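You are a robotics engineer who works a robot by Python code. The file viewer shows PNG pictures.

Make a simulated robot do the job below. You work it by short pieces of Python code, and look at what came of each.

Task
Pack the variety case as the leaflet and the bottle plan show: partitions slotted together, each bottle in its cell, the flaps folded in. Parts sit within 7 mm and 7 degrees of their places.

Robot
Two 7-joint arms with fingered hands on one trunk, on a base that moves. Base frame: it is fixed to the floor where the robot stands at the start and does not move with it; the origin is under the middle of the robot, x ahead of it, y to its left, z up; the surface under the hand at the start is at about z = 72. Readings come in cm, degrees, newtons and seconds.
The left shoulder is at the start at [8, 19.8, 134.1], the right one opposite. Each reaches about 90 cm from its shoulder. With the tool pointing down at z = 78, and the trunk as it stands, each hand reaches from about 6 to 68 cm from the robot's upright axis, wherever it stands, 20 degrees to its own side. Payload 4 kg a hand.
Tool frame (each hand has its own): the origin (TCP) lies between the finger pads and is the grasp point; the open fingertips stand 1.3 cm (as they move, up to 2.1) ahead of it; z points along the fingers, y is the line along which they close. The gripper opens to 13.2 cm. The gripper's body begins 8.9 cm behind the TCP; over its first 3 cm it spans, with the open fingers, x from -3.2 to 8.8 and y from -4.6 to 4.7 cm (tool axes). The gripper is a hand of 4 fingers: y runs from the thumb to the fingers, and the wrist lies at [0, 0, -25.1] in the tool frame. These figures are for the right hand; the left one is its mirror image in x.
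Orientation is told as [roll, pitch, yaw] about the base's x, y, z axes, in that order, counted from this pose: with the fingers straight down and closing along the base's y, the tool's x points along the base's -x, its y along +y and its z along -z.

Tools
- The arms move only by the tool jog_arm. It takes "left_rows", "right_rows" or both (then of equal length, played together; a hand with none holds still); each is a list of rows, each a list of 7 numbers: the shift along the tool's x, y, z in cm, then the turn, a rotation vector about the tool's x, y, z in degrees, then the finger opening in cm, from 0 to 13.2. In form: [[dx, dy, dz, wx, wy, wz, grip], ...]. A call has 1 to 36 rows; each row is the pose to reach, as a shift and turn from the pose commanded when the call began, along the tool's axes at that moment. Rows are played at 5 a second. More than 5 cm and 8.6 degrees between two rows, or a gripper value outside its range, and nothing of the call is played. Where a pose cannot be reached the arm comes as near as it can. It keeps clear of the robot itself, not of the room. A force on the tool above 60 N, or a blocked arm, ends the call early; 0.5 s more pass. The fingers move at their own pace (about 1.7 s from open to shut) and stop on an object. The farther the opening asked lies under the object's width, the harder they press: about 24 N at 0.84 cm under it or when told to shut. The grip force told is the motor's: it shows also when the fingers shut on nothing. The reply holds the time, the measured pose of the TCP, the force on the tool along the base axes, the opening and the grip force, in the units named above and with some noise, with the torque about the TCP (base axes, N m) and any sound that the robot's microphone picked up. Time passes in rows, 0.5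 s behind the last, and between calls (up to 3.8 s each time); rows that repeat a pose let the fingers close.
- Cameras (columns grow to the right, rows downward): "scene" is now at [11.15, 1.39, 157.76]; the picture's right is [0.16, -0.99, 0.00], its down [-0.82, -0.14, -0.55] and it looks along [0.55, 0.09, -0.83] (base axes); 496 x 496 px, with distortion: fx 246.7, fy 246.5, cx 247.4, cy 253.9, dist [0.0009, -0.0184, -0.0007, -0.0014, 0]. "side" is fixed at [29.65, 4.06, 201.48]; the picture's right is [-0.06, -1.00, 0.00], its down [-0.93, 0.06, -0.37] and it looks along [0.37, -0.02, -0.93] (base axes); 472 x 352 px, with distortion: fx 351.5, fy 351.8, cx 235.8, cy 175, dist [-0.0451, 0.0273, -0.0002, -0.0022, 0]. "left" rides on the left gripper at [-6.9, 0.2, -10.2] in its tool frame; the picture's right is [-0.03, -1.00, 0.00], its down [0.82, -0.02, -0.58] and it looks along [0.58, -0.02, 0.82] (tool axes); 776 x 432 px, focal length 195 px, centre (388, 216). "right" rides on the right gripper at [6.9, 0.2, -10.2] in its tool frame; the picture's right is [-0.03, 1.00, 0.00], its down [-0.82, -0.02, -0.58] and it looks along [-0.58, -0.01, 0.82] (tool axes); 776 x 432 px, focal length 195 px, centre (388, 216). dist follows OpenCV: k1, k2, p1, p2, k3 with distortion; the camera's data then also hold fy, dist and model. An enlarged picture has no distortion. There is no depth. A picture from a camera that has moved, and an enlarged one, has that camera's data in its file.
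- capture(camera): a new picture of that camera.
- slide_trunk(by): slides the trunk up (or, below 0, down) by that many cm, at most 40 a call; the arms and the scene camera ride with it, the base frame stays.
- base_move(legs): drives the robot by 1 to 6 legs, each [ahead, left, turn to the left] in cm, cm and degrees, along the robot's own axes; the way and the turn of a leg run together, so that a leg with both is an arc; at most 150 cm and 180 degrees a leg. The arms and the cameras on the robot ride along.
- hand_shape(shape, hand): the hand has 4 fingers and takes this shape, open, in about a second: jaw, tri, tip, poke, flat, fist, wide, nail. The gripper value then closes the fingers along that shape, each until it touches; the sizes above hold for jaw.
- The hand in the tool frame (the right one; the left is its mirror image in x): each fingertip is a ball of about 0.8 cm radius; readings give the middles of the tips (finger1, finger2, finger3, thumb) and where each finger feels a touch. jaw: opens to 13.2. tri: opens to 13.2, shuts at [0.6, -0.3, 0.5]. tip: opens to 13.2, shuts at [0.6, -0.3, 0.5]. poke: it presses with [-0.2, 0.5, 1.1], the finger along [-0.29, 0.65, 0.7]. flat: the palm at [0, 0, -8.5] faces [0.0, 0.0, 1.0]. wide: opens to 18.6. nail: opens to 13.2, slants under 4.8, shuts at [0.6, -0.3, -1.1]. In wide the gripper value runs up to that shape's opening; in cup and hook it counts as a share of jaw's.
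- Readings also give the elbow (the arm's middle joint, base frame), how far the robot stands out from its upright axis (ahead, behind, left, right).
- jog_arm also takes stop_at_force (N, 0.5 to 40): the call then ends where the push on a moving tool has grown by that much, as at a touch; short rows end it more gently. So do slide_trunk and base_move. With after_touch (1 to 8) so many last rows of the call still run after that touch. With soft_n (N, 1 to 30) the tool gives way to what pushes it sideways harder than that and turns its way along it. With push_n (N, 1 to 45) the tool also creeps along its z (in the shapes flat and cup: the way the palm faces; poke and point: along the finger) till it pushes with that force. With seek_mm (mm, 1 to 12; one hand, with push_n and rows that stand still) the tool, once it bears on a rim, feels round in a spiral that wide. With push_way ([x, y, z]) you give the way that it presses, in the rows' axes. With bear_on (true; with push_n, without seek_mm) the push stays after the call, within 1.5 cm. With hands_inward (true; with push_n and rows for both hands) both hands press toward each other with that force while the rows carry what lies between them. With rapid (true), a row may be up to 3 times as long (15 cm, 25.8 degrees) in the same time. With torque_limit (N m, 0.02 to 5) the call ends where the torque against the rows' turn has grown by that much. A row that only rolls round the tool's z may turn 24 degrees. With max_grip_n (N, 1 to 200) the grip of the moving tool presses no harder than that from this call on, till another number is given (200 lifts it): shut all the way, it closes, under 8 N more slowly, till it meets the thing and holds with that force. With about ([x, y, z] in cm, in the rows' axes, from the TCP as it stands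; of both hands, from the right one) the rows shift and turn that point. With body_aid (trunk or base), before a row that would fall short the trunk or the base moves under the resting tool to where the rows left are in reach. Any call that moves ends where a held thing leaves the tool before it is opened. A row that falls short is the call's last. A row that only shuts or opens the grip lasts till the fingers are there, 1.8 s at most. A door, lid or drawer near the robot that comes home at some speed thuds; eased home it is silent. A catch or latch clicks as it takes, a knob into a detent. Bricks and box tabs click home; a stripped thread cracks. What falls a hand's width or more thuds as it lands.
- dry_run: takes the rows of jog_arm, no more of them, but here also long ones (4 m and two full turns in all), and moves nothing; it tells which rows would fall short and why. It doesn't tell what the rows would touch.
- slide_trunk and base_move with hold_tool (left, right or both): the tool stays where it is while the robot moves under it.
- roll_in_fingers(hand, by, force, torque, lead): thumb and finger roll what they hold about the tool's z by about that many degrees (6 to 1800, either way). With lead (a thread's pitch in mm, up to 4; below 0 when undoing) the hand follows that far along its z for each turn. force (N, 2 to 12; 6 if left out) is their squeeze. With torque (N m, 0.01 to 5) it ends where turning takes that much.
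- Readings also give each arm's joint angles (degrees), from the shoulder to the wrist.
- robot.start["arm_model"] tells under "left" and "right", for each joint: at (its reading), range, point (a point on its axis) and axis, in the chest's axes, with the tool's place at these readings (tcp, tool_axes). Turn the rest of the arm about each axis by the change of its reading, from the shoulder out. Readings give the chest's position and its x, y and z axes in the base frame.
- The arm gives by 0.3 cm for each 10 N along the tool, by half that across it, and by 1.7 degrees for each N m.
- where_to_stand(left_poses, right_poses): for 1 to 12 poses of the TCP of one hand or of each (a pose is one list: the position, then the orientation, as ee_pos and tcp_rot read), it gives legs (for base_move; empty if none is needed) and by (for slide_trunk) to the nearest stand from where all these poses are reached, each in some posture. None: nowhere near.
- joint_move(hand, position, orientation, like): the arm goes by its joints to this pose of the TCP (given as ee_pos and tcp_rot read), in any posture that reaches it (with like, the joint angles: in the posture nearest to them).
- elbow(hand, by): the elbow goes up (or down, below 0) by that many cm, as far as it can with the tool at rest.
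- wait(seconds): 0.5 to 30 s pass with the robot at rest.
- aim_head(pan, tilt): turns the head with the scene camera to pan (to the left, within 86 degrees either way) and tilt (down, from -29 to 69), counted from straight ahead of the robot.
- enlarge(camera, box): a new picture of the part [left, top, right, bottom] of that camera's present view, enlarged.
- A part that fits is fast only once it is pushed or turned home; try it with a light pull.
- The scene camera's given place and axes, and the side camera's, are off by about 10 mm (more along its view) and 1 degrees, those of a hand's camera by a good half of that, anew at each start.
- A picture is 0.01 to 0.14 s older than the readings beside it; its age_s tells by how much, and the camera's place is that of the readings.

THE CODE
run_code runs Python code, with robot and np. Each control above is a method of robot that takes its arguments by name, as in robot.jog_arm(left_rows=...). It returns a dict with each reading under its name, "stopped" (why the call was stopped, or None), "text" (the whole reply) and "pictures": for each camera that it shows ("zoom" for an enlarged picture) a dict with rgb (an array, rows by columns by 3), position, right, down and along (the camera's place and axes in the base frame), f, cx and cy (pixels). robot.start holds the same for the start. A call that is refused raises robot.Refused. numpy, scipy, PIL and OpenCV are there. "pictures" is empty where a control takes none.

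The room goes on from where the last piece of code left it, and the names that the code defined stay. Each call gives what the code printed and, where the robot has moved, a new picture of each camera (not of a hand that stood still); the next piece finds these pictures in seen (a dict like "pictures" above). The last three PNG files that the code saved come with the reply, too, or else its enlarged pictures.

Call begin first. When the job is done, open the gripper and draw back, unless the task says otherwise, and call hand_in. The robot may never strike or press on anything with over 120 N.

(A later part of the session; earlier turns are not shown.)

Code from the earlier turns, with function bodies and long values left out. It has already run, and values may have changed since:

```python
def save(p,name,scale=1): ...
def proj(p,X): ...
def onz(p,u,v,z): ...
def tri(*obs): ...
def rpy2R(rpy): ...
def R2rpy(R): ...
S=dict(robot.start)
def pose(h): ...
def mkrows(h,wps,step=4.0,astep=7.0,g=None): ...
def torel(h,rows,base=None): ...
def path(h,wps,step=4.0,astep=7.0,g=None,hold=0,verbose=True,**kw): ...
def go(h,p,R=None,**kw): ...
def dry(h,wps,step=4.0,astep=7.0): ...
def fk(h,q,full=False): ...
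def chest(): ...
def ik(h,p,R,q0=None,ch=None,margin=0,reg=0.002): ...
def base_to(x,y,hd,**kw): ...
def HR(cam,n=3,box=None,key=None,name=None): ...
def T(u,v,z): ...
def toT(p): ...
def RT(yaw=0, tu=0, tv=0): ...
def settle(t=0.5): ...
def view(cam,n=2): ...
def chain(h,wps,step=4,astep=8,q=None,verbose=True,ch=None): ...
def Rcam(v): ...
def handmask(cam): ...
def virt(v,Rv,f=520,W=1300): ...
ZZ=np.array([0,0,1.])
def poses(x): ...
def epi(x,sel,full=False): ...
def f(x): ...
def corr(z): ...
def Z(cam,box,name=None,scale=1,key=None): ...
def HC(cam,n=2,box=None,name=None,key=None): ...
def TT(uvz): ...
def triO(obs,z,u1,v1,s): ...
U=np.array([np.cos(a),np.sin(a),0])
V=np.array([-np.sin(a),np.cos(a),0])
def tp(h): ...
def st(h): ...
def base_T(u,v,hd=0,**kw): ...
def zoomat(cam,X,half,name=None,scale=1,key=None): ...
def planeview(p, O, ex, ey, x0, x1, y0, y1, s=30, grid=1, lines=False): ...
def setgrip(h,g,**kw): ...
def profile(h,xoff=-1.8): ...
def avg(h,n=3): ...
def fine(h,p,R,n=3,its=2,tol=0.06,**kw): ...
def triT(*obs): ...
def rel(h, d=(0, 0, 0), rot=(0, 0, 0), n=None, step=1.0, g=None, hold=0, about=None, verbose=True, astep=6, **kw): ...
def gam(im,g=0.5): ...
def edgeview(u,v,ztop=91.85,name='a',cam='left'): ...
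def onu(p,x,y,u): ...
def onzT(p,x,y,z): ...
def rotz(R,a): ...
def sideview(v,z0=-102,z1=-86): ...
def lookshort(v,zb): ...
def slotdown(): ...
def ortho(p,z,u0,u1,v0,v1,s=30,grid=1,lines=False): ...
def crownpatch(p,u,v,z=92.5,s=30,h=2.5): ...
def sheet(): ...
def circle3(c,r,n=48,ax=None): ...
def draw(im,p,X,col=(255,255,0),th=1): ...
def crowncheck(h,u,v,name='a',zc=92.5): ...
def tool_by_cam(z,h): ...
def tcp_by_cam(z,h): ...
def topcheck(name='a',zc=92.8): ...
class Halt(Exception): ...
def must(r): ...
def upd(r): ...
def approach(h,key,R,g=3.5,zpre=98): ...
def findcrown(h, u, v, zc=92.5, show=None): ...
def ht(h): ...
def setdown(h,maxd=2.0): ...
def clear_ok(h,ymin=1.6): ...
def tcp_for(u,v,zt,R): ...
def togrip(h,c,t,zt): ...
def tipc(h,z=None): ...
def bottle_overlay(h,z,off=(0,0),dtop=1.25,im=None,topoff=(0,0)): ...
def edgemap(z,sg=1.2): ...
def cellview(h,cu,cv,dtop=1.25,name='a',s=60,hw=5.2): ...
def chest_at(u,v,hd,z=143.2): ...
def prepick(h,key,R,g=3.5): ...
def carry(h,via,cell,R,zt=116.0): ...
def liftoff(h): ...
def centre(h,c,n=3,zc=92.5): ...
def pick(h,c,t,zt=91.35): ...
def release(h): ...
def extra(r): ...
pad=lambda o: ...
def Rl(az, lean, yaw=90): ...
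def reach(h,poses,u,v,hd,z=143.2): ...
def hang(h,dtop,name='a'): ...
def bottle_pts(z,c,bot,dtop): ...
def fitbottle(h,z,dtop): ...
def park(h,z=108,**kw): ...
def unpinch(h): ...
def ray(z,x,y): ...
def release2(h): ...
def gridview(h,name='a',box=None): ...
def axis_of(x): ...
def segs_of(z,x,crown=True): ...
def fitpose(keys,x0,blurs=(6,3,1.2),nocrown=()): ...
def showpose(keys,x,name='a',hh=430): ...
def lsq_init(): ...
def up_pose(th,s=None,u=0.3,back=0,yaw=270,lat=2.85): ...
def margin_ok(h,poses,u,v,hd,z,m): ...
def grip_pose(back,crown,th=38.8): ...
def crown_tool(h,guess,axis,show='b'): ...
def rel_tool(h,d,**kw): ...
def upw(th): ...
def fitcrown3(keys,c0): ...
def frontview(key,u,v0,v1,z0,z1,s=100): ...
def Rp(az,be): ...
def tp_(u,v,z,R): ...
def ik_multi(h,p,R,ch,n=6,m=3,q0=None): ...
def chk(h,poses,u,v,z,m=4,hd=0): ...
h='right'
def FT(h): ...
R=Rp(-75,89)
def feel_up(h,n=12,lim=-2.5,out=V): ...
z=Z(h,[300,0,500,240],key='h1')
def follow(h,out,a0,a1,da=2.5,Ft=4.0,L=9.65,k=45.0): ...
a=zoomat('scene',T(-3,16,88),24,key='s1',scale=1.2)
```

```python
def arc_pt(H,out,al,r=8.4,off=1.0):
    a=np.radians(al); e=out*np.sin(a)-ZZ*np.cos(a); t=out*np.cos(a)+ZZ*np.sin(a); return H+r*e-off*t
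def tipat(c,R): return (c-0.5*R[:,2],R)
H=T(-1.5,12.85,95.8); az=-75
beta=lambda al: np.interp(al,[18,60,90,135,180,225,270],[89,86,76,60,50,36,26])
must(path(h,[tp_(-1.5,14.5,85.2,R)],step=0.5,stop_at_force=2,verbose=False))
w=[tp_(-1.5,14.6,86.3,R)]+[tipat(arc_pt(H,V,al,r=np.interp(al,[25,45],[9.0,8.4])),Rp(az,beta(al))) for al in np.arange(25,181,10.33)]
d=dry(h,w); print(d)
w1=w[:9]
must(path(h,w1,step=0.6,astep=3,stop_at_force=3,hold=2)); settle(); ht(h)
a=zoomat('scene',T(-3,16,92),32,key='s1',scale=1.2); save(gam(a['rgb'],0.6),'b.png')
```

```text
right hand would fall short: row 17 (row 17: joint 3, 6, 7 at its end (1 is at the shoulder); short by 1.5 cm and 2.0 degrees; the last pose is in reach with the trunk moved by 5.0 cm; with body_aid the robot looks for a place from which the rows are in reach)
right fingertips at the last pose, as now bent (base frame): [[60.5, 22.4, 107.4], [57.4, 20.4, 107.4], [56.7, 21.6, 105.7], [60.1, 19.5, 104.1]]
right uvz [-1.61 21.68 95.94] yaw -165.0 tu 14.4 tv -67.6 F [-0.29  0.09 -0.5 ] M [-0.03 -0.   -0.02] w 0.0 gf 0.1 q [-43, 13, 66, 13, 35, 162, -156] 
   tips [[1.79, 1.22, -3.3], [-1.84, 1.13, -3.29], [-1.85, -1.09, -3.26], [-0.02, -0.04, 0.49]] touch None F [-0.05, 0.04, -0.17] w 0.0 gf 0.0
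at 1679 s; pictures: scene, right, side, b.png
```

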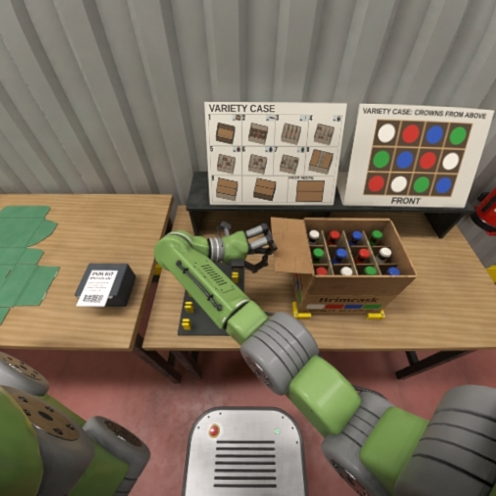

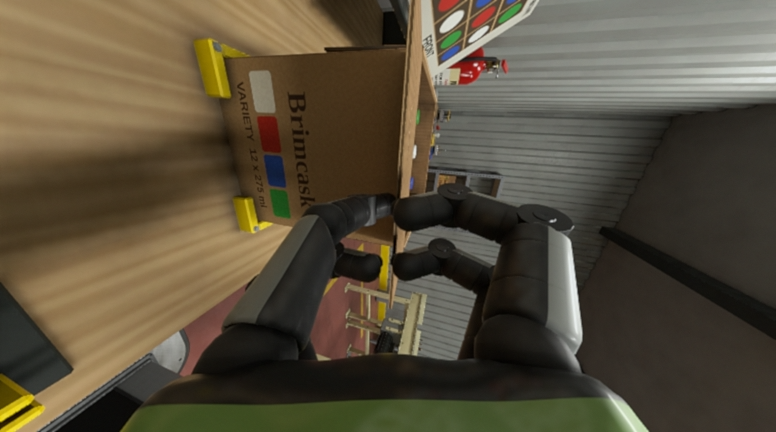

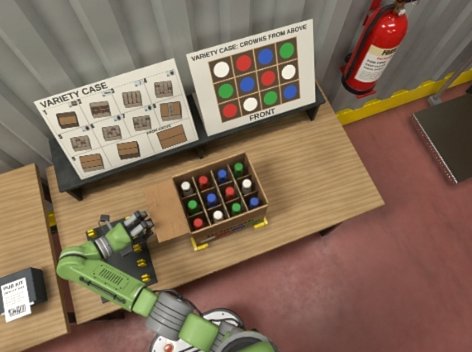

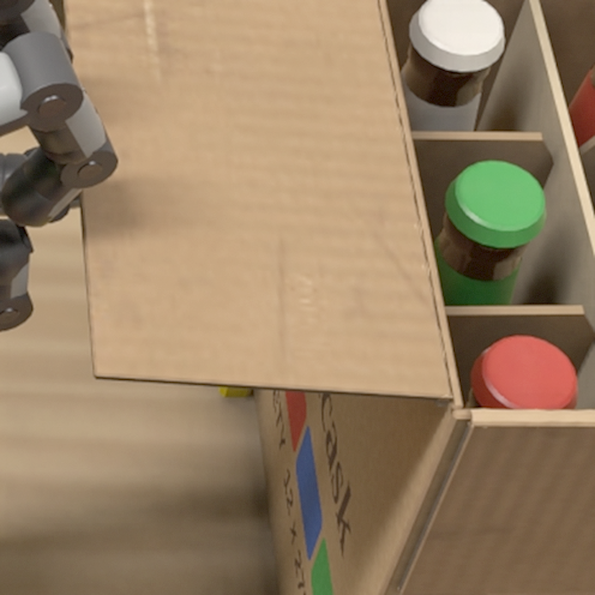

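```python
r=upd(robot.slide_trunk(by=8,hold_tool='right')); print(r['stopped']); settle(); st(h)
w=[tipat(arc_pt(H,V,al,off=np.interp(al,[100,160],[1.0,1.25])),Rp(az,beta(al))) for al in np.linspace(105,255,16)]
d=dry(h,w); print(d)
if d.startswith('every'):
    must(path(h,w,step=0.6,astep=3,stop_at_force=3,hold=2)); settle(); ht(h)
a=zoomat('scene',T(-3,8,96),32,key='s1',scale=1.2); save(gam(a['rgb'],0.6),'b.png')
```

```text
None
right uvz [-1.57 21.7  95.95] yaw -165.0 tu 14.4 tv -67.7 F [ 0.07 -0.13  0.2 ] M [-0.03 -0.01 -0.02] w 0.0 gf 0.1 q [-43, 16, 48, 21, 45, 154, -142] 
every row is in reach
right fingertips at the last pose, as now bent (base frame): [[63.7, 12.9, 103.0], [60.7, 11.0, 103.0], [59.7, 12.6, 102.0], [62.7, 11.2, 99.2]]
right uvz [-1.79  5.44 99.77] yaw -165.1 tu 7.1 tv -28.3 F [-1.1  -0.18 -0.1 ] M [-0.01  0.   -0.06] w 0.0 gf 0.1 q [-11, -16, 84, 48, 93, 143, -163] 
   tips [[1.79, 1.22, -3.3], [-1.84, 1.13, -3.29], [-1.85, -1.09, -3.26], [-0.02, -0.04, 0.49]] touch None F [0.17, -0.21, -0.06] w 0.0 gf 0.1
at 1693 s; pictures: scene, right, left, side, b.png
```

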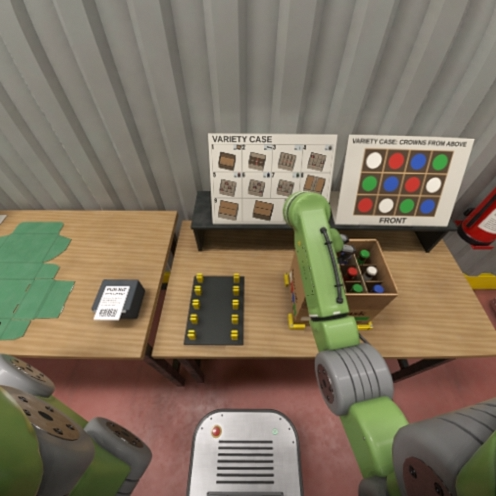

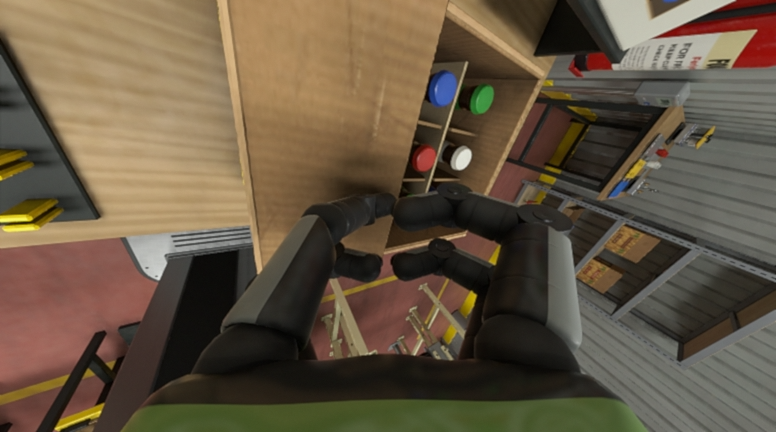

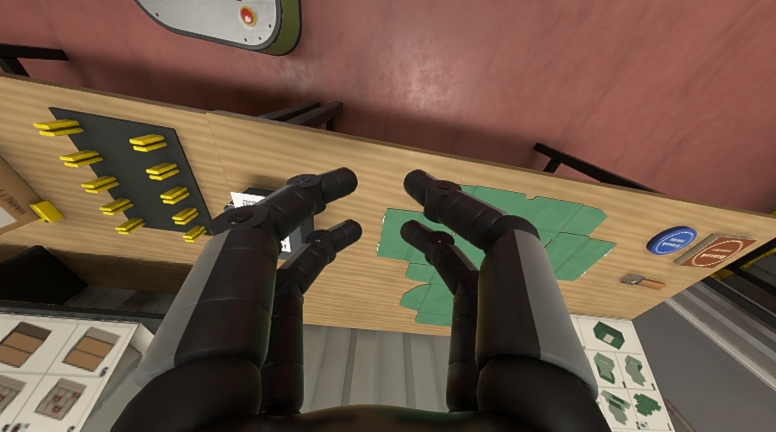

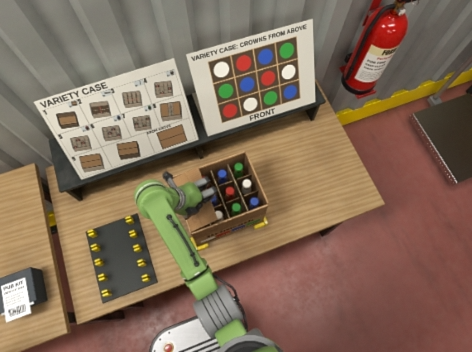

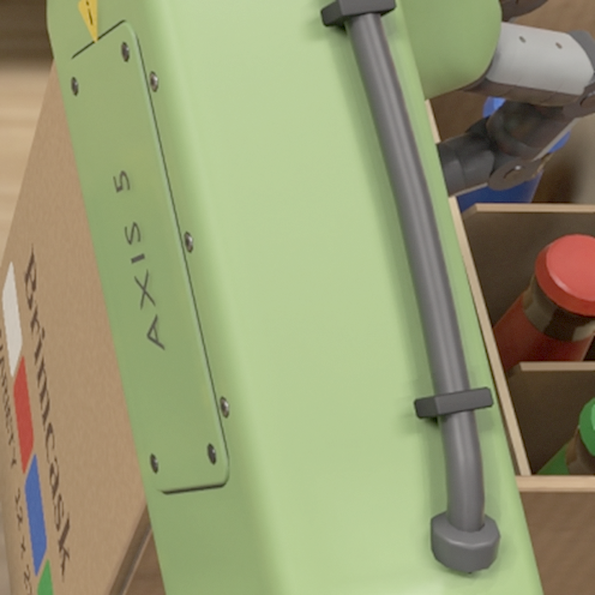

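```python
c_=toT(tipc(h))
r=rel(h,(0,0,97.05-c_[2]),step=0.15,stop_at_force=2.5,hold=3); settle(); ht(h); print(toT(tipc(h)))
must(rel(h,(0,0,3),step=1.0,verbose=False))
must(path(h,[tp_(-6,24,104,Rp(-90,35))],step=2,hold=2)); settle(2.0)
a=zoomat('scene',T(-3,8,96),32,key='s1',scale=1.5); save(gam(a['rgb'],0.7),'b.png')
z=Z(h,[330,60,600,300],key='h1'); save(gam(z['rgb'],0.7),'a.png')
```

```text
right uvz [-1.81  5.42 97.58] yaw -165.1 tu 7.1 tv -28.3 F [ 0.63  0.33 -0.1 ] M [0.02 0.   0.03] w 0.0 gf 0.1 q [-11, -18, 81, 49, 98, 137, -156] 
   tips [[1.79, 1.22, -3.3], [-1.84, 1.13, -3.29], [-1.85, -1.09, -3.26], [-0.02, -0.04, 0.49]] touch None F [-0.31, 0.48, 0.22] w 0.0 gf 0.0
[-1.76  5.19 97.14]
right uvz [ -4.84  19.06 103.31] yaw -175.9 tu 1.9 tv -33.4 F [ 0.33  1.05 -0.4 ] M [ 0.03 -0.01 -0.01] w 0.0 gf 0.0 q [-30, -3, 95, 15, 71, 165, -152] 
   >> right hand out of reach, approached as far as the arm can: row 8 (row 8: joint 3, 6 at its end (1 is at the shoulder); short by 1.7 cm and 1.0 degrees) | right joints allow a turn about the tool's z of: [320.0, -20.0] | stops so far: 2
Traceback (most recent call last):
  File "code199", line 4, in <module>
    must(path(h,[tp_(-6,24,104,Rp(-90,35))],step=2,hold=2)); settle(2.0)
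    ~~~~^^^^^^^^^^^^^^^^^^^^^^^^^^^^^^^^^^^^^^^^^^^^^^^^^^^
  File "code73", line 4, in must
    if r['stopped'] or 'out of reach' in r['text']: raise Halt(r['stopped'] or 'reach')
                                                    ^^^^^^^^^^^^^^^^^^^^^^^^^^^^^^^^^^^
Halt: reach
at 1700 s; pictures: scene, right, side
```

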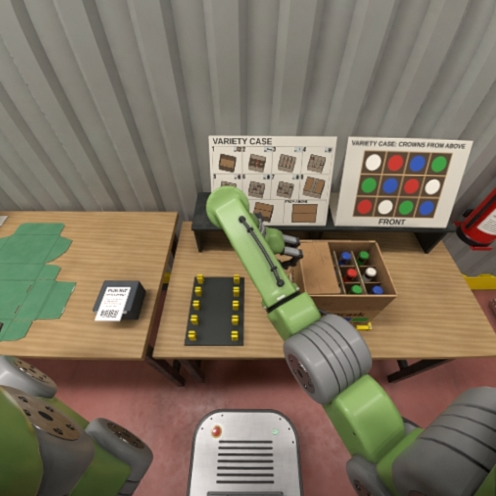

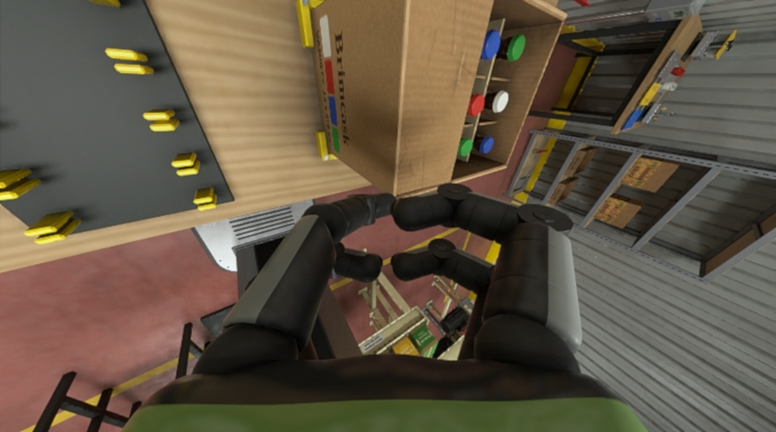

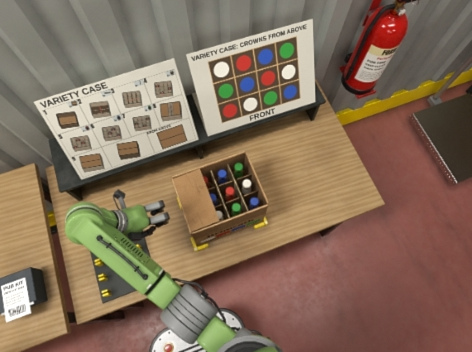

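```python
settle(1.0)
z=zoomat(h,T(-9.3,8,96),60,key='h1'); a=zoomat('scene',T(3,8,96),22,key='s1',scale=1.5)
save(np.vstack([frontview('h1',-9.35,1,14,93.5,98.5,60),frontview('s1',9.5,1,14,93.5,98.5,60)]),'a.png'); save(gam(a['rgb'],0.7),'b.png')
```

```text
at 1701 s; pictures: scene, side, a.png, b.png
```

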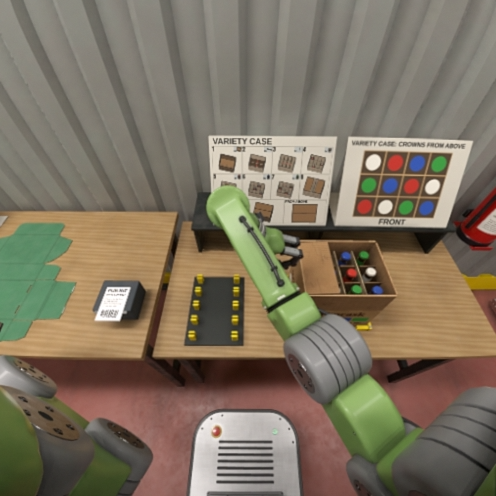

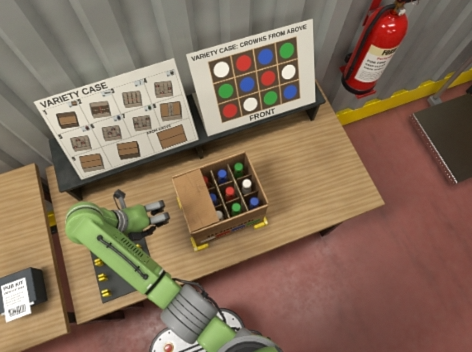

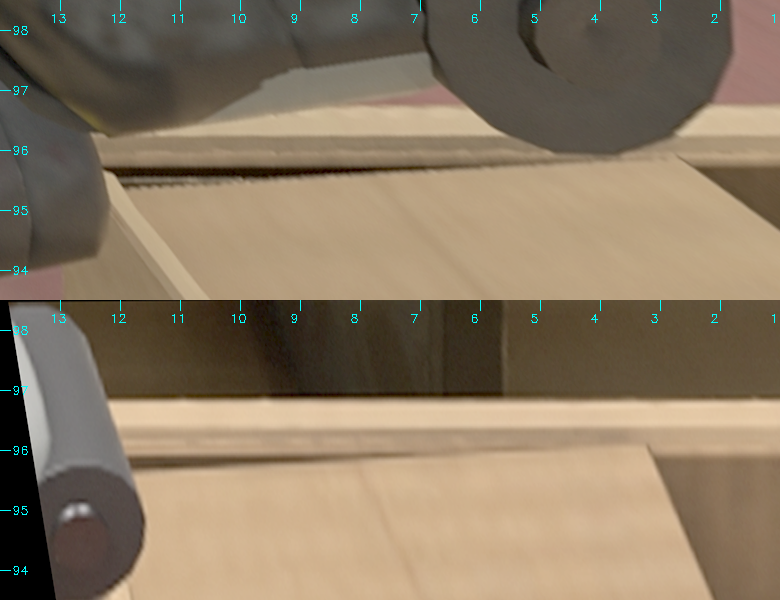

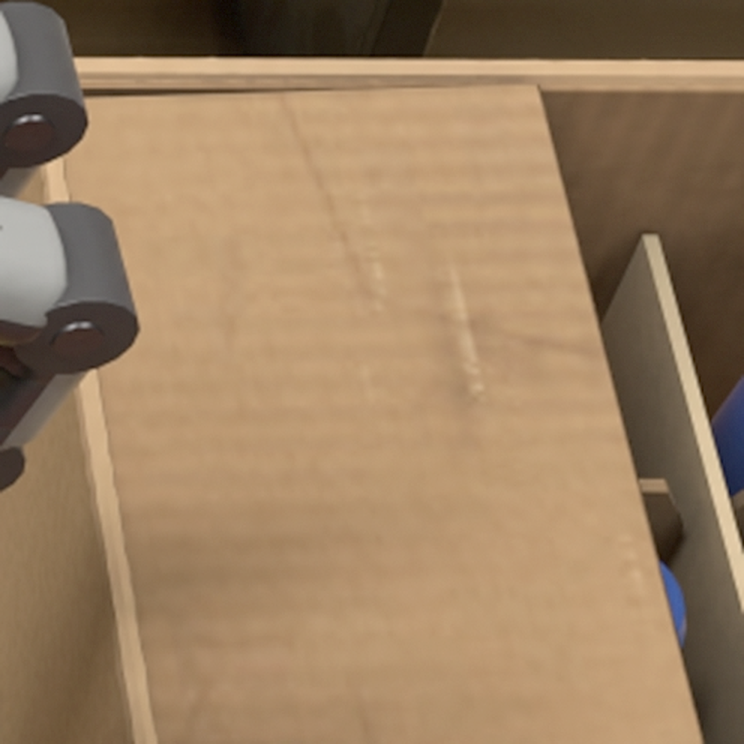

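```python
r=upd(robot.slide_trunk(by=8)); settle(); b=toT(np.array(S['chest position'])); print(b)
w=[(T(-8,14,109),RT(140,5,-5)),(T(-12,-5,109),RT(70,5)),(T(b[0]+28,b[1]-60,110),RT(-10))]
must(path('right',w,step=3.5))
h='left'; r=upd(robot.hand_shape(shape='poke',hand='left')); settle(0.5); ht(h)
must(base_T(-52,-29))
st(h)
```

```text
[-53.27  29.51 139.52]
right uvz [ -4.76  19.01 111.21] yaw -176.8 tu 1.9 tv -32.4 F [ 0.77 -0.56 -0.6 ] M [0.01 0.03 0.  ] w 0.0 gf 0.0 q [-30, -4, 96, 14, 73, 164, -150] 
   >> right hand out of reach, approached as far as the arm can: row 1 (row 1: joint 3, 6 at its end (1 is at the shoulder); short by 0.7 cm and 5.0 degrees) | right joints allow a turn about the tool's z of: [320.0, -20.0] | stops so far: 2
Traceback (most recent call last):
  File "code201", line 3, in <module>
    must(path('right',w,step=3.5))
    ~~~~^^^^^^^^^^^^^^^^^^^^^^^^^^
  File "code73", line 4, in must
    if r['stopped'] or 'out of reach' in r['text']: raise Halt(r['stopped'] or 'reach')
                                                    ^^^^^^^^^^^^^^^^^^^^^^^^^^^^^^^^^^^
Halt: reach
at 1704 s; pictures: scene, right, left, side
```

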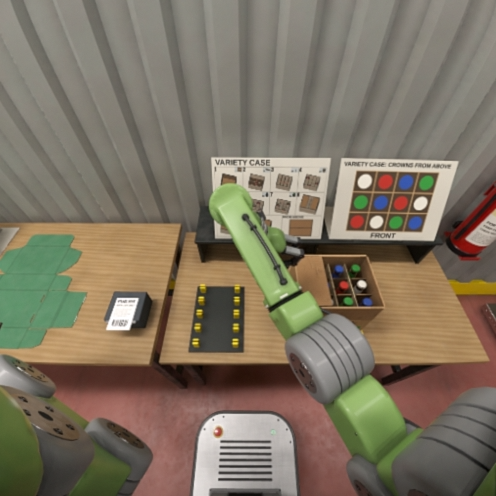

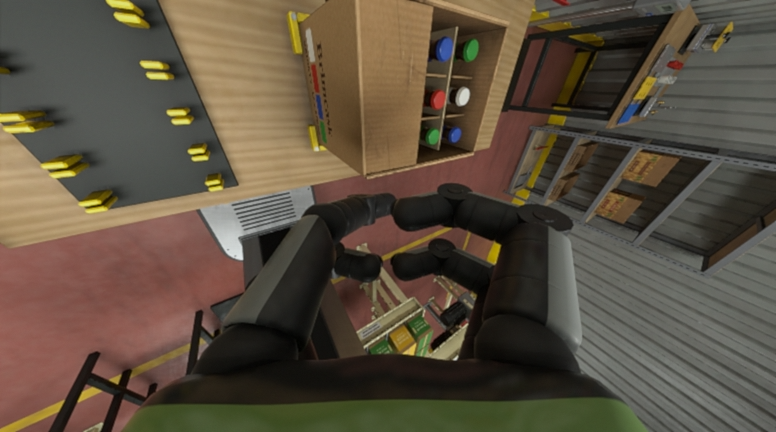

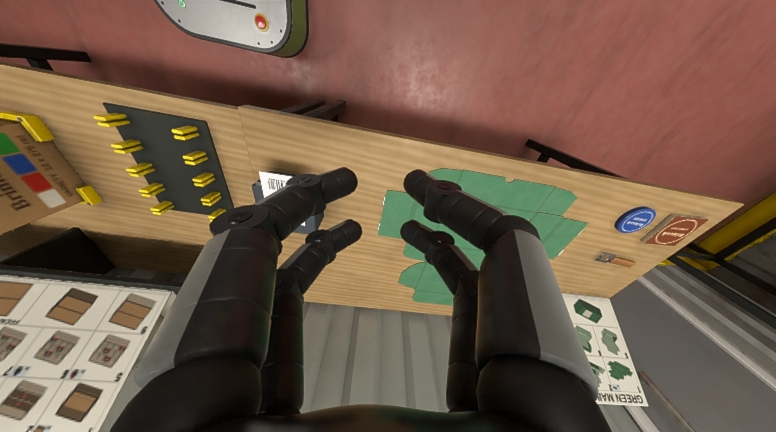

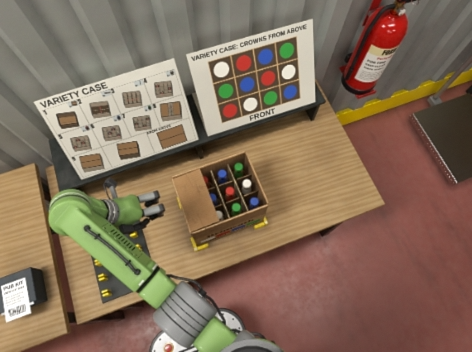

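```python
must(rel('right',(0,0,-6),step=1.5,hold=1))
w=[(T(-5,18,104),RT(150,5,-10)),(T(-6,-3,105),RT(70,5)),(T(-12,-20,105),RT(20)),(T(b[0]+28,b[1]-60,107),RT(-10))]
print(dry('right',w[:2]))
must(path('right',w,step=3.5))
h='left'; r=upd(robot.hand_shape(shape='poke',hand='left')); settle(0.5); ht(h)
must(base_T(-52,-29))
st(h)
```

```text
right uvz [ -4.69  18.89 105.  ] yaw -176.9 tu 1.8 tv -32.5 F [-0.18 -0.57  0.4 ] M [0.01 0.01 0.02] w 0.0 gf 0.1 q [-30, -6, 84, 26, 82, 155, -140] 
every row is in reach
right fingertips at the last pose, as now bent (base frame): [[59.3, 0.3, 108.2], [59.5, 3.9, 108.3], [61.7, 3.8, 108.5], [60.8, 2.1, 104.5]]
right uvz [-25.37 -30.31 106.69] yaw -10.2 tu 0.2 tv 0.3 F [ 0.56  0.45 -0.2 ] M [-0.02  0.02  0.  ] w 0.0 gf 0.0 q [64, -4, 71, 50, 113, 156, -31] 
   tips [[-1.72, 1.12, -3.28], [1.79, 1.16, -3.28], [1.85, -1.08, -3.26], [0.0, -0.02, 0.58]] touch None F [-0.07, 0.06, 0.06] w 0.0 gf 0.1
base [24.99, -36.79, 16.9] chest [24.89, -36.66, 142.11] None
  base in T [-51.85 -29.26 142.07] None
left uvz [-22.45  30.08 110.04] yaw -171.2 tu -0.1 tv -0.0 F [ 0.64 -0.3   0.5 ] M [0.03 0.01 0.  ] w 0.0 gf 0.1 q [62, -5, 84, 35, 116, 153, -27]
at 1719 s; pictures: scene, right, left, side
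```

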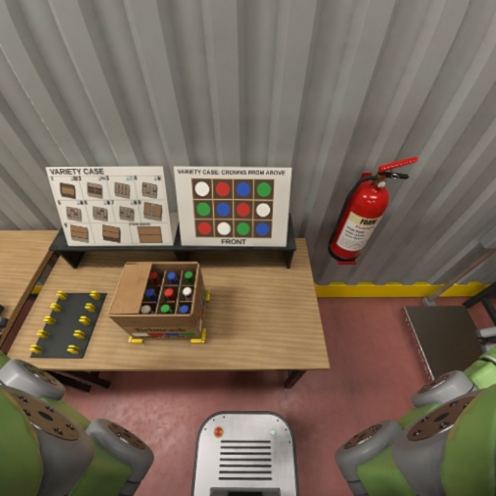

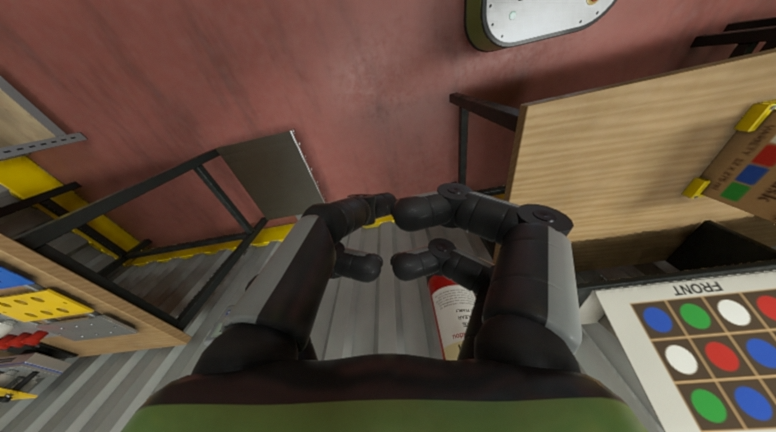

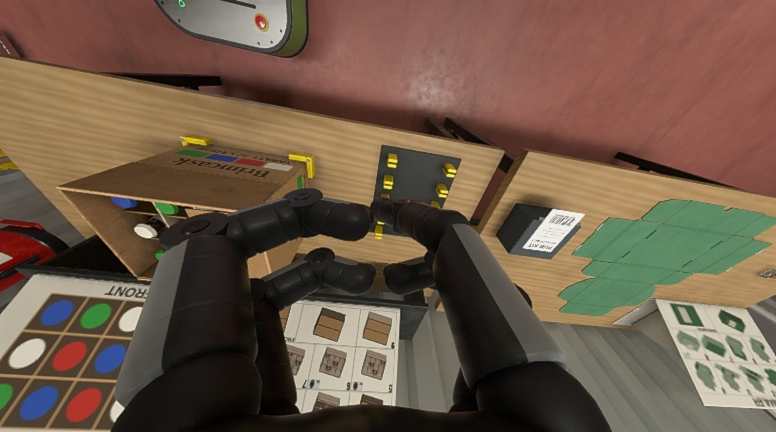

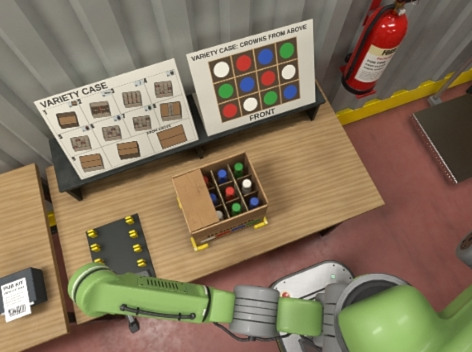

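```python
az=75
w=[(T(-10,15,107),RT(160)),(T(-6,-3,106),RT(110,5)),(T(-2,-19,105),RT(40,5,15)),tp_(-1,-22,103,Rp(az,45))]
print(dry(h,w[:3]))
must(path(h,w,step=3,astep=6))
r=upd(robot.slide_trunk(by=-9)); settle()
must(path(h,[tp_(-1,-16.6,85.3,Rp(az,66))],step=1.5,astep=5,hold=2,stop_at_force=3))
r=upd(robot.slide_trunk(by=-8,hold_tool=h)); print(r['stopped'],toT(np.array(S['chest position']))); settle()
R=Rp(az,94); w=[tp_(-1.0,-15.8,85.3,R)]; d=dry(h,w); print(d)
if d.startswith('every'):
    must(path(h,w,step=1.0,astep=2.5,hold=3,stop_at_force=2.5)); settle(1.0)
z=Z(h,[230,100,540,290],key='h1')
im=gam(z['rgb'],0.6).copy(); draw(im,z,np.array([T(uu,-13.1,86.2) for uu in np.linspace(-9.3,6,12)]),(255,0,255)); save(im,'a.png')
```

```text
every row is in reach
left fingertips at the last pose, as now bent (base frame): [[69.4, -10.7, 108.8], [67.4, -13.7, 108.0], [69.3, -14.8, 107.7], [69.4, -11.7, 104.5]]
left uvz [ -0.97 -22.19 103.29] yaw -15.5 tu 10.5 tv 43.0 F [ 0.08  0.6  -0.2 ] M [-0.    0.03 -0.02] w 0.0 gf 0.1 q [-37, 2, 79, 12, 85, 137, -127] 
left uvz [ -1.35 -17.17  85.47] yaw -14.9 tu 13.6 tv 62.0 F [1.07 0.08 0.6 ] M [ 0.04 -0.03  0.  ] w 0.0 gf 0.1 q [-38, 9, 51, 13, 74, 130, -111] 
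None [-51.79 -29.42 127.01]
every row is in reach
left fingertips at the last pose, as now bent (base frame): [[71.5, -12.3, 86.2], [67.9, -12.4, 86.2], [67.9, -12.3, 84.0], [69.5, -8.4, 85.3]]
left uvz [ -1.01 -16.21  85.31] yaw -15.0 tu 14.9 tv 74.5 F [ 0.51 -0.05 -0.5 ] M [-0.03 -0.03  0.  ] w 0.0 gf 0.1 q [-40, 32, 20, 3, 41, 149, -115]
at 1742 s; pictures: scene, right, left, side, a.png
```

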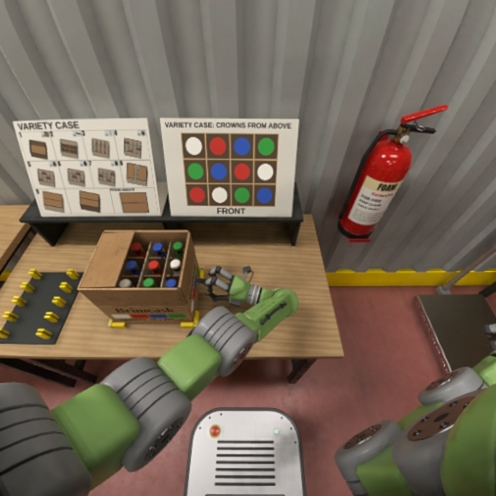

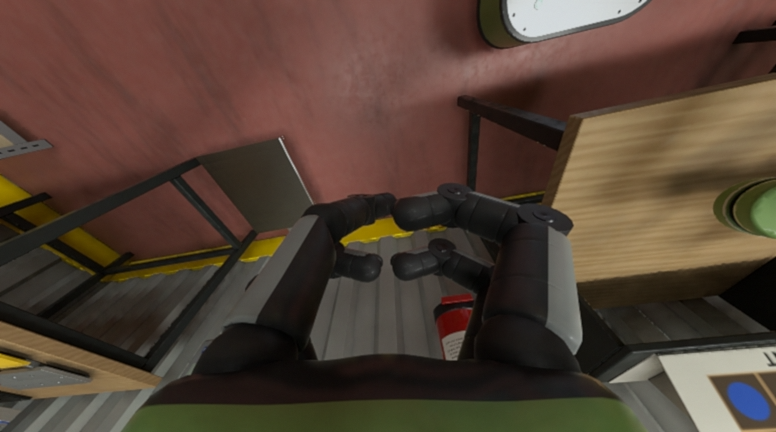

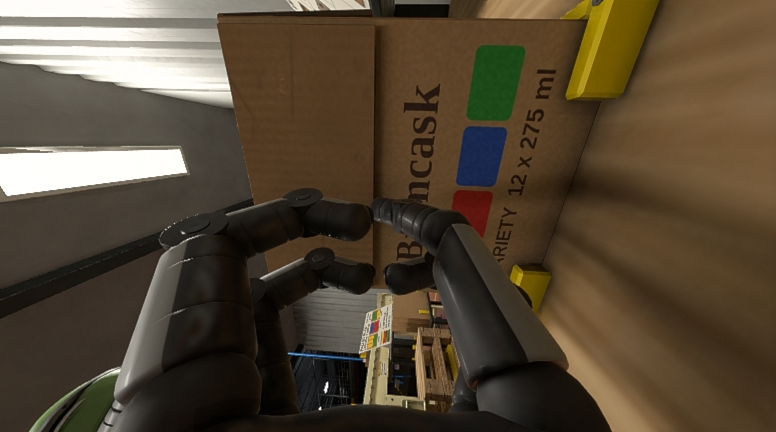

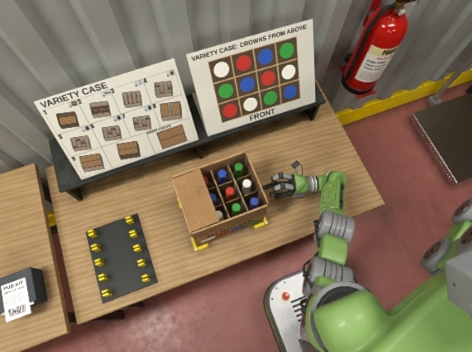

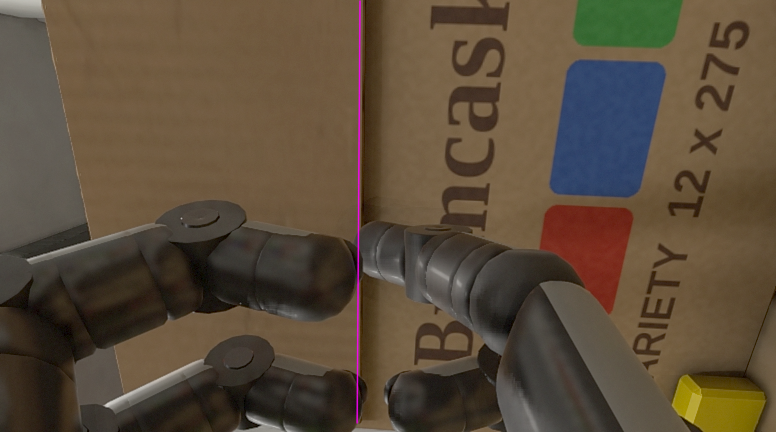

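```python
r=upd(robot.base_move(legs=[[2.5,-2,0]],hold_tool=h)); print(r['stopped']); settle(1.0); st(h)
c_=toT(tipc(h))
must(rel(h,(0,-14.6-c_[1],85.3-c_[2]),step=0.4,stop_at_force=1.5,verbose=False))
r=rel(h,(0,1.4,0),step=0.07,stop_at_force=1.3,verbose=False); settle(0.6); print(toT(tipc(h)),FT(h)); ht(h)
print(feel_up(h,lim=-2.8,out=-V))
z=Z(h,[330,165,430,245],key='h1'); save(gam(z['rgb'],0.6),'a.png')
```

```text
None
left uvz [ -0.9  -16.24  85.36] yaw -14.9 tu 14.9 tv 74.6 F [0.34 0.42 0.3 ] M [ 0.04  0.02 -0.02] w 0.0 gf 0.0 q [-40, 15, 41, 1, 39, 150, -118] 
   >> left joints allow a turn about the tool's z of: [50.0, -310.0] | stopped in row 12 (left hand): the force on the tool changed by as much as was asked; the commanded pose now lies on the row's line, as far along as the tool got
[ -0.9  -13.8   85.25] [ 0.2  0.2 -0.1]
   tips [[-1.72, 1.12, -3.28], [1.79, 1.16, -3.28], [1.85, -1.08, -3.26], [-0.08, 0.03, 0.44]] touch None F [0.12, 0.2, -0.12] w 0.0 gf 0.1
0 [ -1.01 -13.85  85.41] [ 0.6 -2.  -0.6] [None, None, None, [-0.12, 0.08, 1.47]]
1 [ -0.97 -13.86  85.51] [ 0.1 -0.9 -0.3] [None, None, None, [-0.09, 0.11, 1.59]]
2 [ -1.   -13.85  85.74] [ 0.8 -2.9 -0.9] [None, None, None, [-0.09, -0.01, 1.67]]
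3 [ -1.04 -13.86  85.77] [-0.  -1.1 -0.6] [None, None, None, [0.03, 0.22, 1.28]]
4 [ -0.97 -13.87  86.07] [ 0.1 -2.8 -2.3] [None, None, None, [0.2, 0.12, 1.24]]
5 [ -0.93 -13.95  86.09] [-0.7 -3.6 -3.3] [None, None, None, [0.05, -0.01, 1.43]]
True
at 1756 s; pictures: scene, right, left, side, a.png
```

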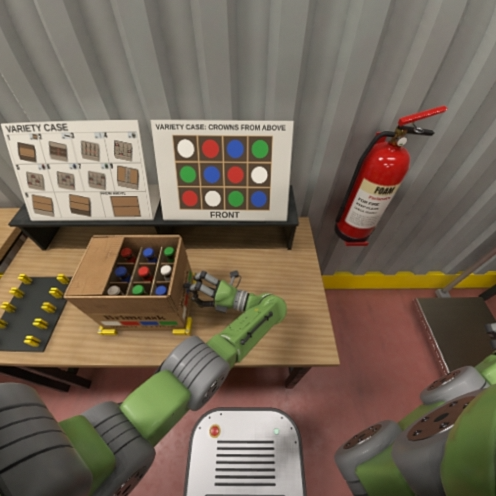

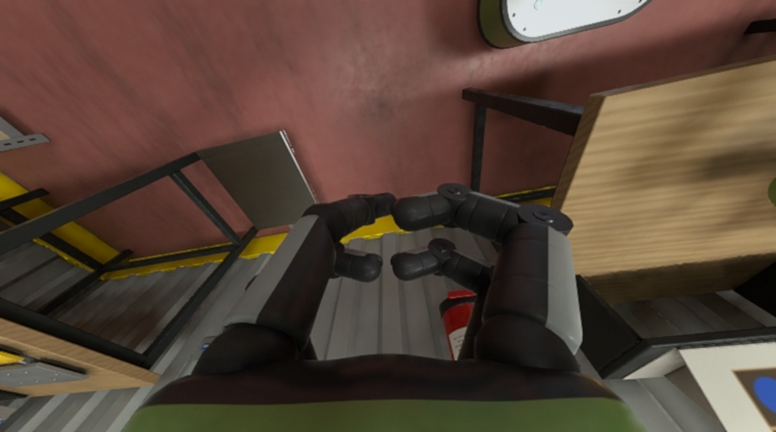

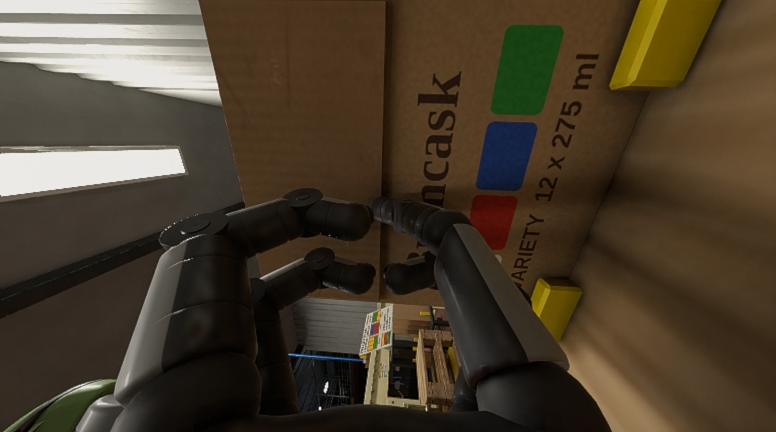

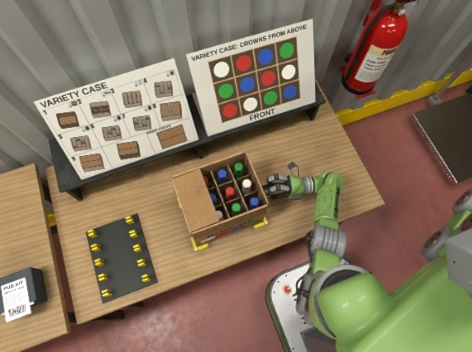

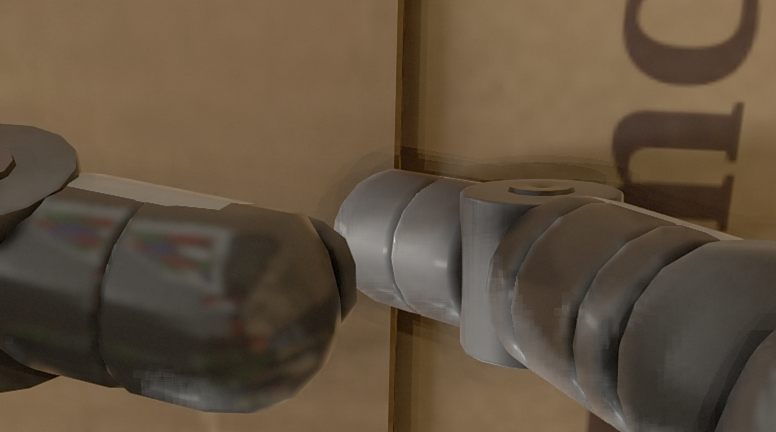

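```python
def peel(h,out,a1=22,Ft=4.0):
    for i in range(5):
        f=FT(h); dz=float(np.clip((Ft+f[2])/45*0.7,-0.06,0.03)) if i else 0.0
        d=out*0.18; rel(h,(d@U,d@V,dz),hold=3,verbose=False); print(i,toT(tipc(h)),FT(h))
    return follow(h,out,4.0,a1,Ft=Ft,k=60.0)
a_=peel(h,-V)
a=zoomat('scene',T(-3,-15,88),24,key='s1',scale=1.2); save(gam(a['rgb'],0.6),'b.png')
```

```text
0 [ -0.89 -14.    86.06] [-0.3 -1.5 -3. ]
1 [ -0.88 -14.23  86.06] [-0.3  0.1 -3.4]
2 [ -0.98 -14.45  86.14] [-0.2 -0.3 -4.9]
3 [ -0.97 -14.59  86.04] [-0.3 -0.6 -5.1]
4 [ -0.94 -14.76  86.12] [-1.7 -0.3 -5.2]
6.5 [ -0.86 -15.09  85.99] [-0.9 -0.6 -4.5]
9.0 [ -0.86 -15.53  86.04] [ 0.3 -0.9 -3.5]
11.5 [ -0.93 -16.09  86.26] [ 0.5 -0.7 -1.9]
14.0 [ -0.94 -16.43  86.36] [ 0.2  0.1 -0.3]
lost at 14.0 [ 0.2  0.1 -0.3]
at 1766 s; pictures: scene, left, side, b.png
```

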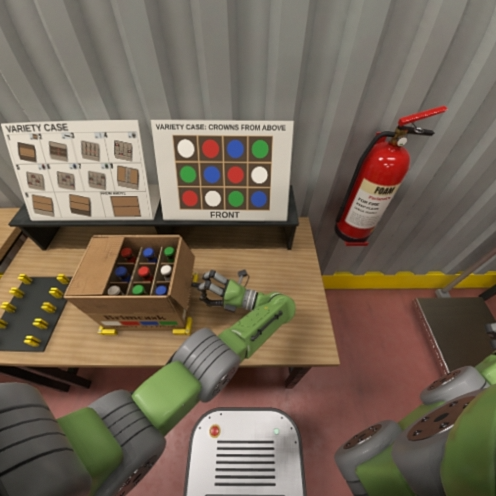

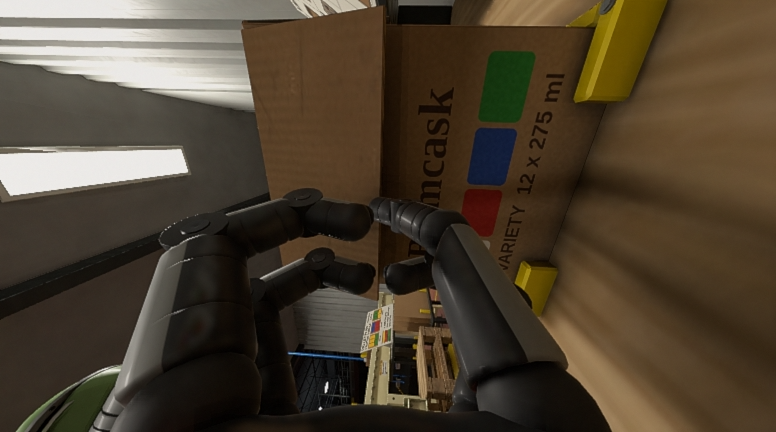

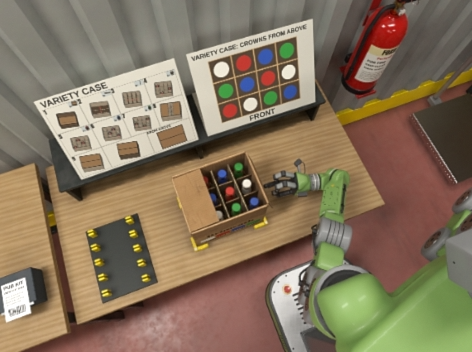

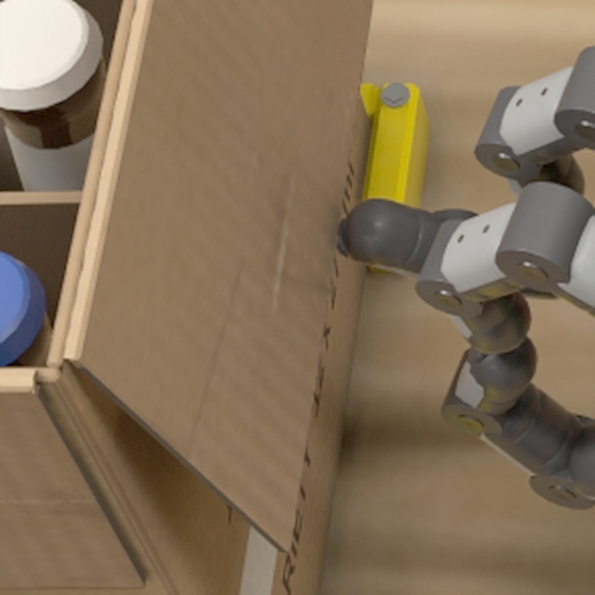

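```python
H=T(-1.0,-12.85,95.8); out=-V
must(rel(h,(0,-0.3,-1.3),step=0.4,verbose=False))
R=Rp(az,90)
must(path(h,[tp_(-1,-14.25,85.1,R)],step=0.4,astep=1.5,stop_at_force=2,verbose=False))
w=[tp_(-1,-14.3,86.3,R)]+[tipat(arc_pt(H,out,al,r=np.interp(al,[25,45],[9.0,8.4])),Rp(az,beta(al))) for al in np.arange(23,100,10.5)]
d=dry(h,w); print(d)
if d.startswith('every'):
    must(path(h,w,step=0.6,astep=3,stop_at_force=3,hold=2)); settle(); ht(h)
```

```text
every row is in reach
left fingertips at the last pose, as now bent (base frame): [[73.1, -17.1, 98.0], [69.5, -17.3, 98.0], [69.5, -17.9, 95.9], [71.2, -13.9, 95.9]]
left uvz [ -0.89 -21.73  96.03] yaw -15.3 tu 14.6 tv 67.6 F [ 0.06  0.19 -0.1 ] M [-0.02  0.04 -0.02] w 0.0 gf 0.1 q [-44, 0, 79, 8, 40, 160, -148] 
   tips [[-1.72, 1.12, -3.28], [1.79, 1.16, -3.28], [1.85, -1.08, -3.26], [0.01, 0.0, 0.52]] touch None F [0.25, 0.01, -0.13] w 0.0 gf 0.0
at 1776 s; pictures: scene, left, side
```

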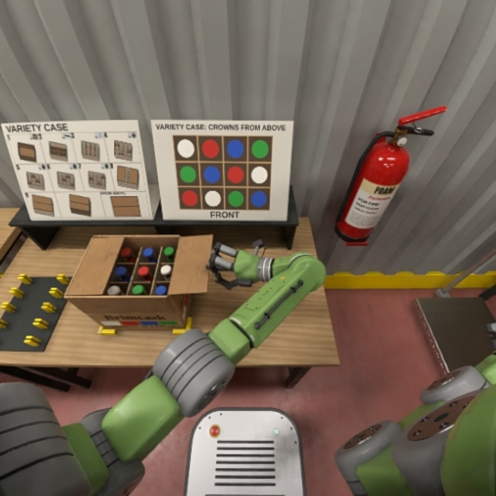

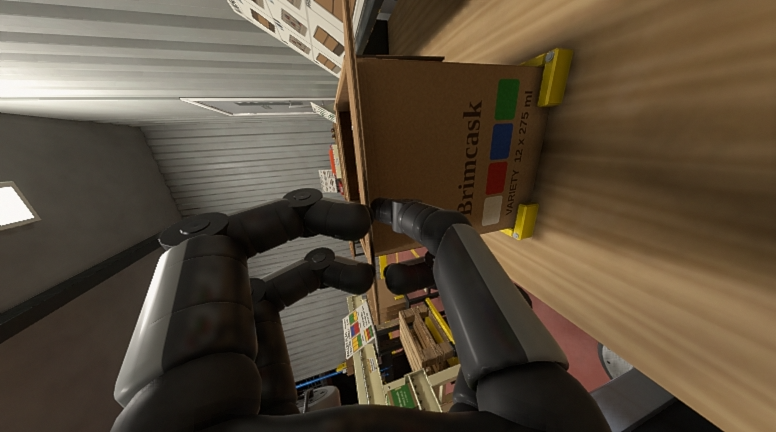

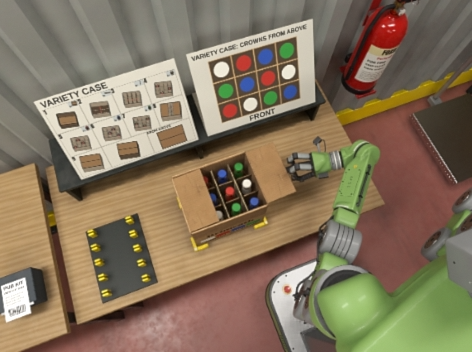

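```python
r=upd(robot.slide_trunk(by=10,hold_tool=h)); print(r['stopped']); settle(); st(h)
w=[tipat(arc_pt(H,out,al,off=np.interp(al,[100,160],[1.0,1.25])),Rp(az,beta(al))) for al in np.linspace(105,255,16)]
d=dry(h,w); print(d)
if not d.startswith('every'): raise Halt('reach')
must(path(h,w,step=0.6,astep=3,stop_at_force=3,hold=2)); settle()
c_=toT(tipc(h)); rel(h,(0,0,96.8-c_[2]),step=0.15,stop_at_force=2.5,hold=3); settle(); ht(h); print(toT(tipc(h)))
must(rel(h,(0,0,2.5),step=1.0,verbose=False))
R=Rp(az,25)
must(path(h,[tp_(-1,5.0,99,R)],step=1.5,hold=2,verbose=False)); settle()
c_=toT(tipc(h)); rel(h,(0,0,96.8-c_[2]),step=0.15,stop_at_force=2.5,hold=3); settle(); ht(h); print(toT(tipc(h)))
must(rel(h,(0,0,3),step=1.0,verbose=False))
must(path(h,[tp_(-3,-19,101,Rp(az,35))],step=2,hold=2)); settle(1.0)
a=zoomat('scene',T(0,0,96),42,key='s1',scale=2); save(gam(a['rgb'],0.7),'b.png')
save(frontview('s1',9.5,-14,14,93.5,98.5,45),'a.png')
```

```text
None
left uvz [ -1.03 -21.85  95.93] yaw -15.2 tu 14.5 tv 67.7 F [0.53 0.67 0.2 ] M [-0.01 -0.02 -0.03] w 0.0 gf 0.1 q [-44, 2, 72, 10, 46, 155, -140] 
every row is in reach
left fingertips at the last pose, as now bent (base frame): [[68.0, 0.9, 103.0], [64.4, 0.7, 103.0], [64.5, -1.2, 101.9], [66.2, 1.7, 99.1]]
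left uvz [ -1.1  -11.55 104.42] yaw -15.1 tu 10.7 tv 42.4 F [-0.97 -0.43 -0.1 ] M [ 0.06  0.01 -0.02] w 0.0 gf 0.0 q [-25, -23, 96, 45, 61, 158, -172] 
   >> left hand out of reach, approached as far as the arm can: row 2 (row 2: joint 3, 7 at its end (1 is at the shoulder); short by 0.5 cm and 1.0 degrees) | left joints allow a turn about the tool's z of: [0.0, -350.0] | stops so far: 2
Traceback (most recent call last):
  File "code207", line 5, in <module>
    must(path(h,w,step=0.6,astep=3,stop_at_force=3,hold=2)); settle()
    ~~~~^^^^^^^^^^^^^^^^^^^^^^^^^^^^^^^^^^^^^^^^^^^^^^^^^^^
  File "code73", line 4, in must
    if r['stopped'] or 'out of reach' in r['text']: raise Halt(r['stopped'] or 'reach')
                                                    ^^^^^^^^^^^^^^^^^^^^^^^^^^^^^^^^^^^
Halt: reach
at 1786 s; pictures: scene, right, left, side
```

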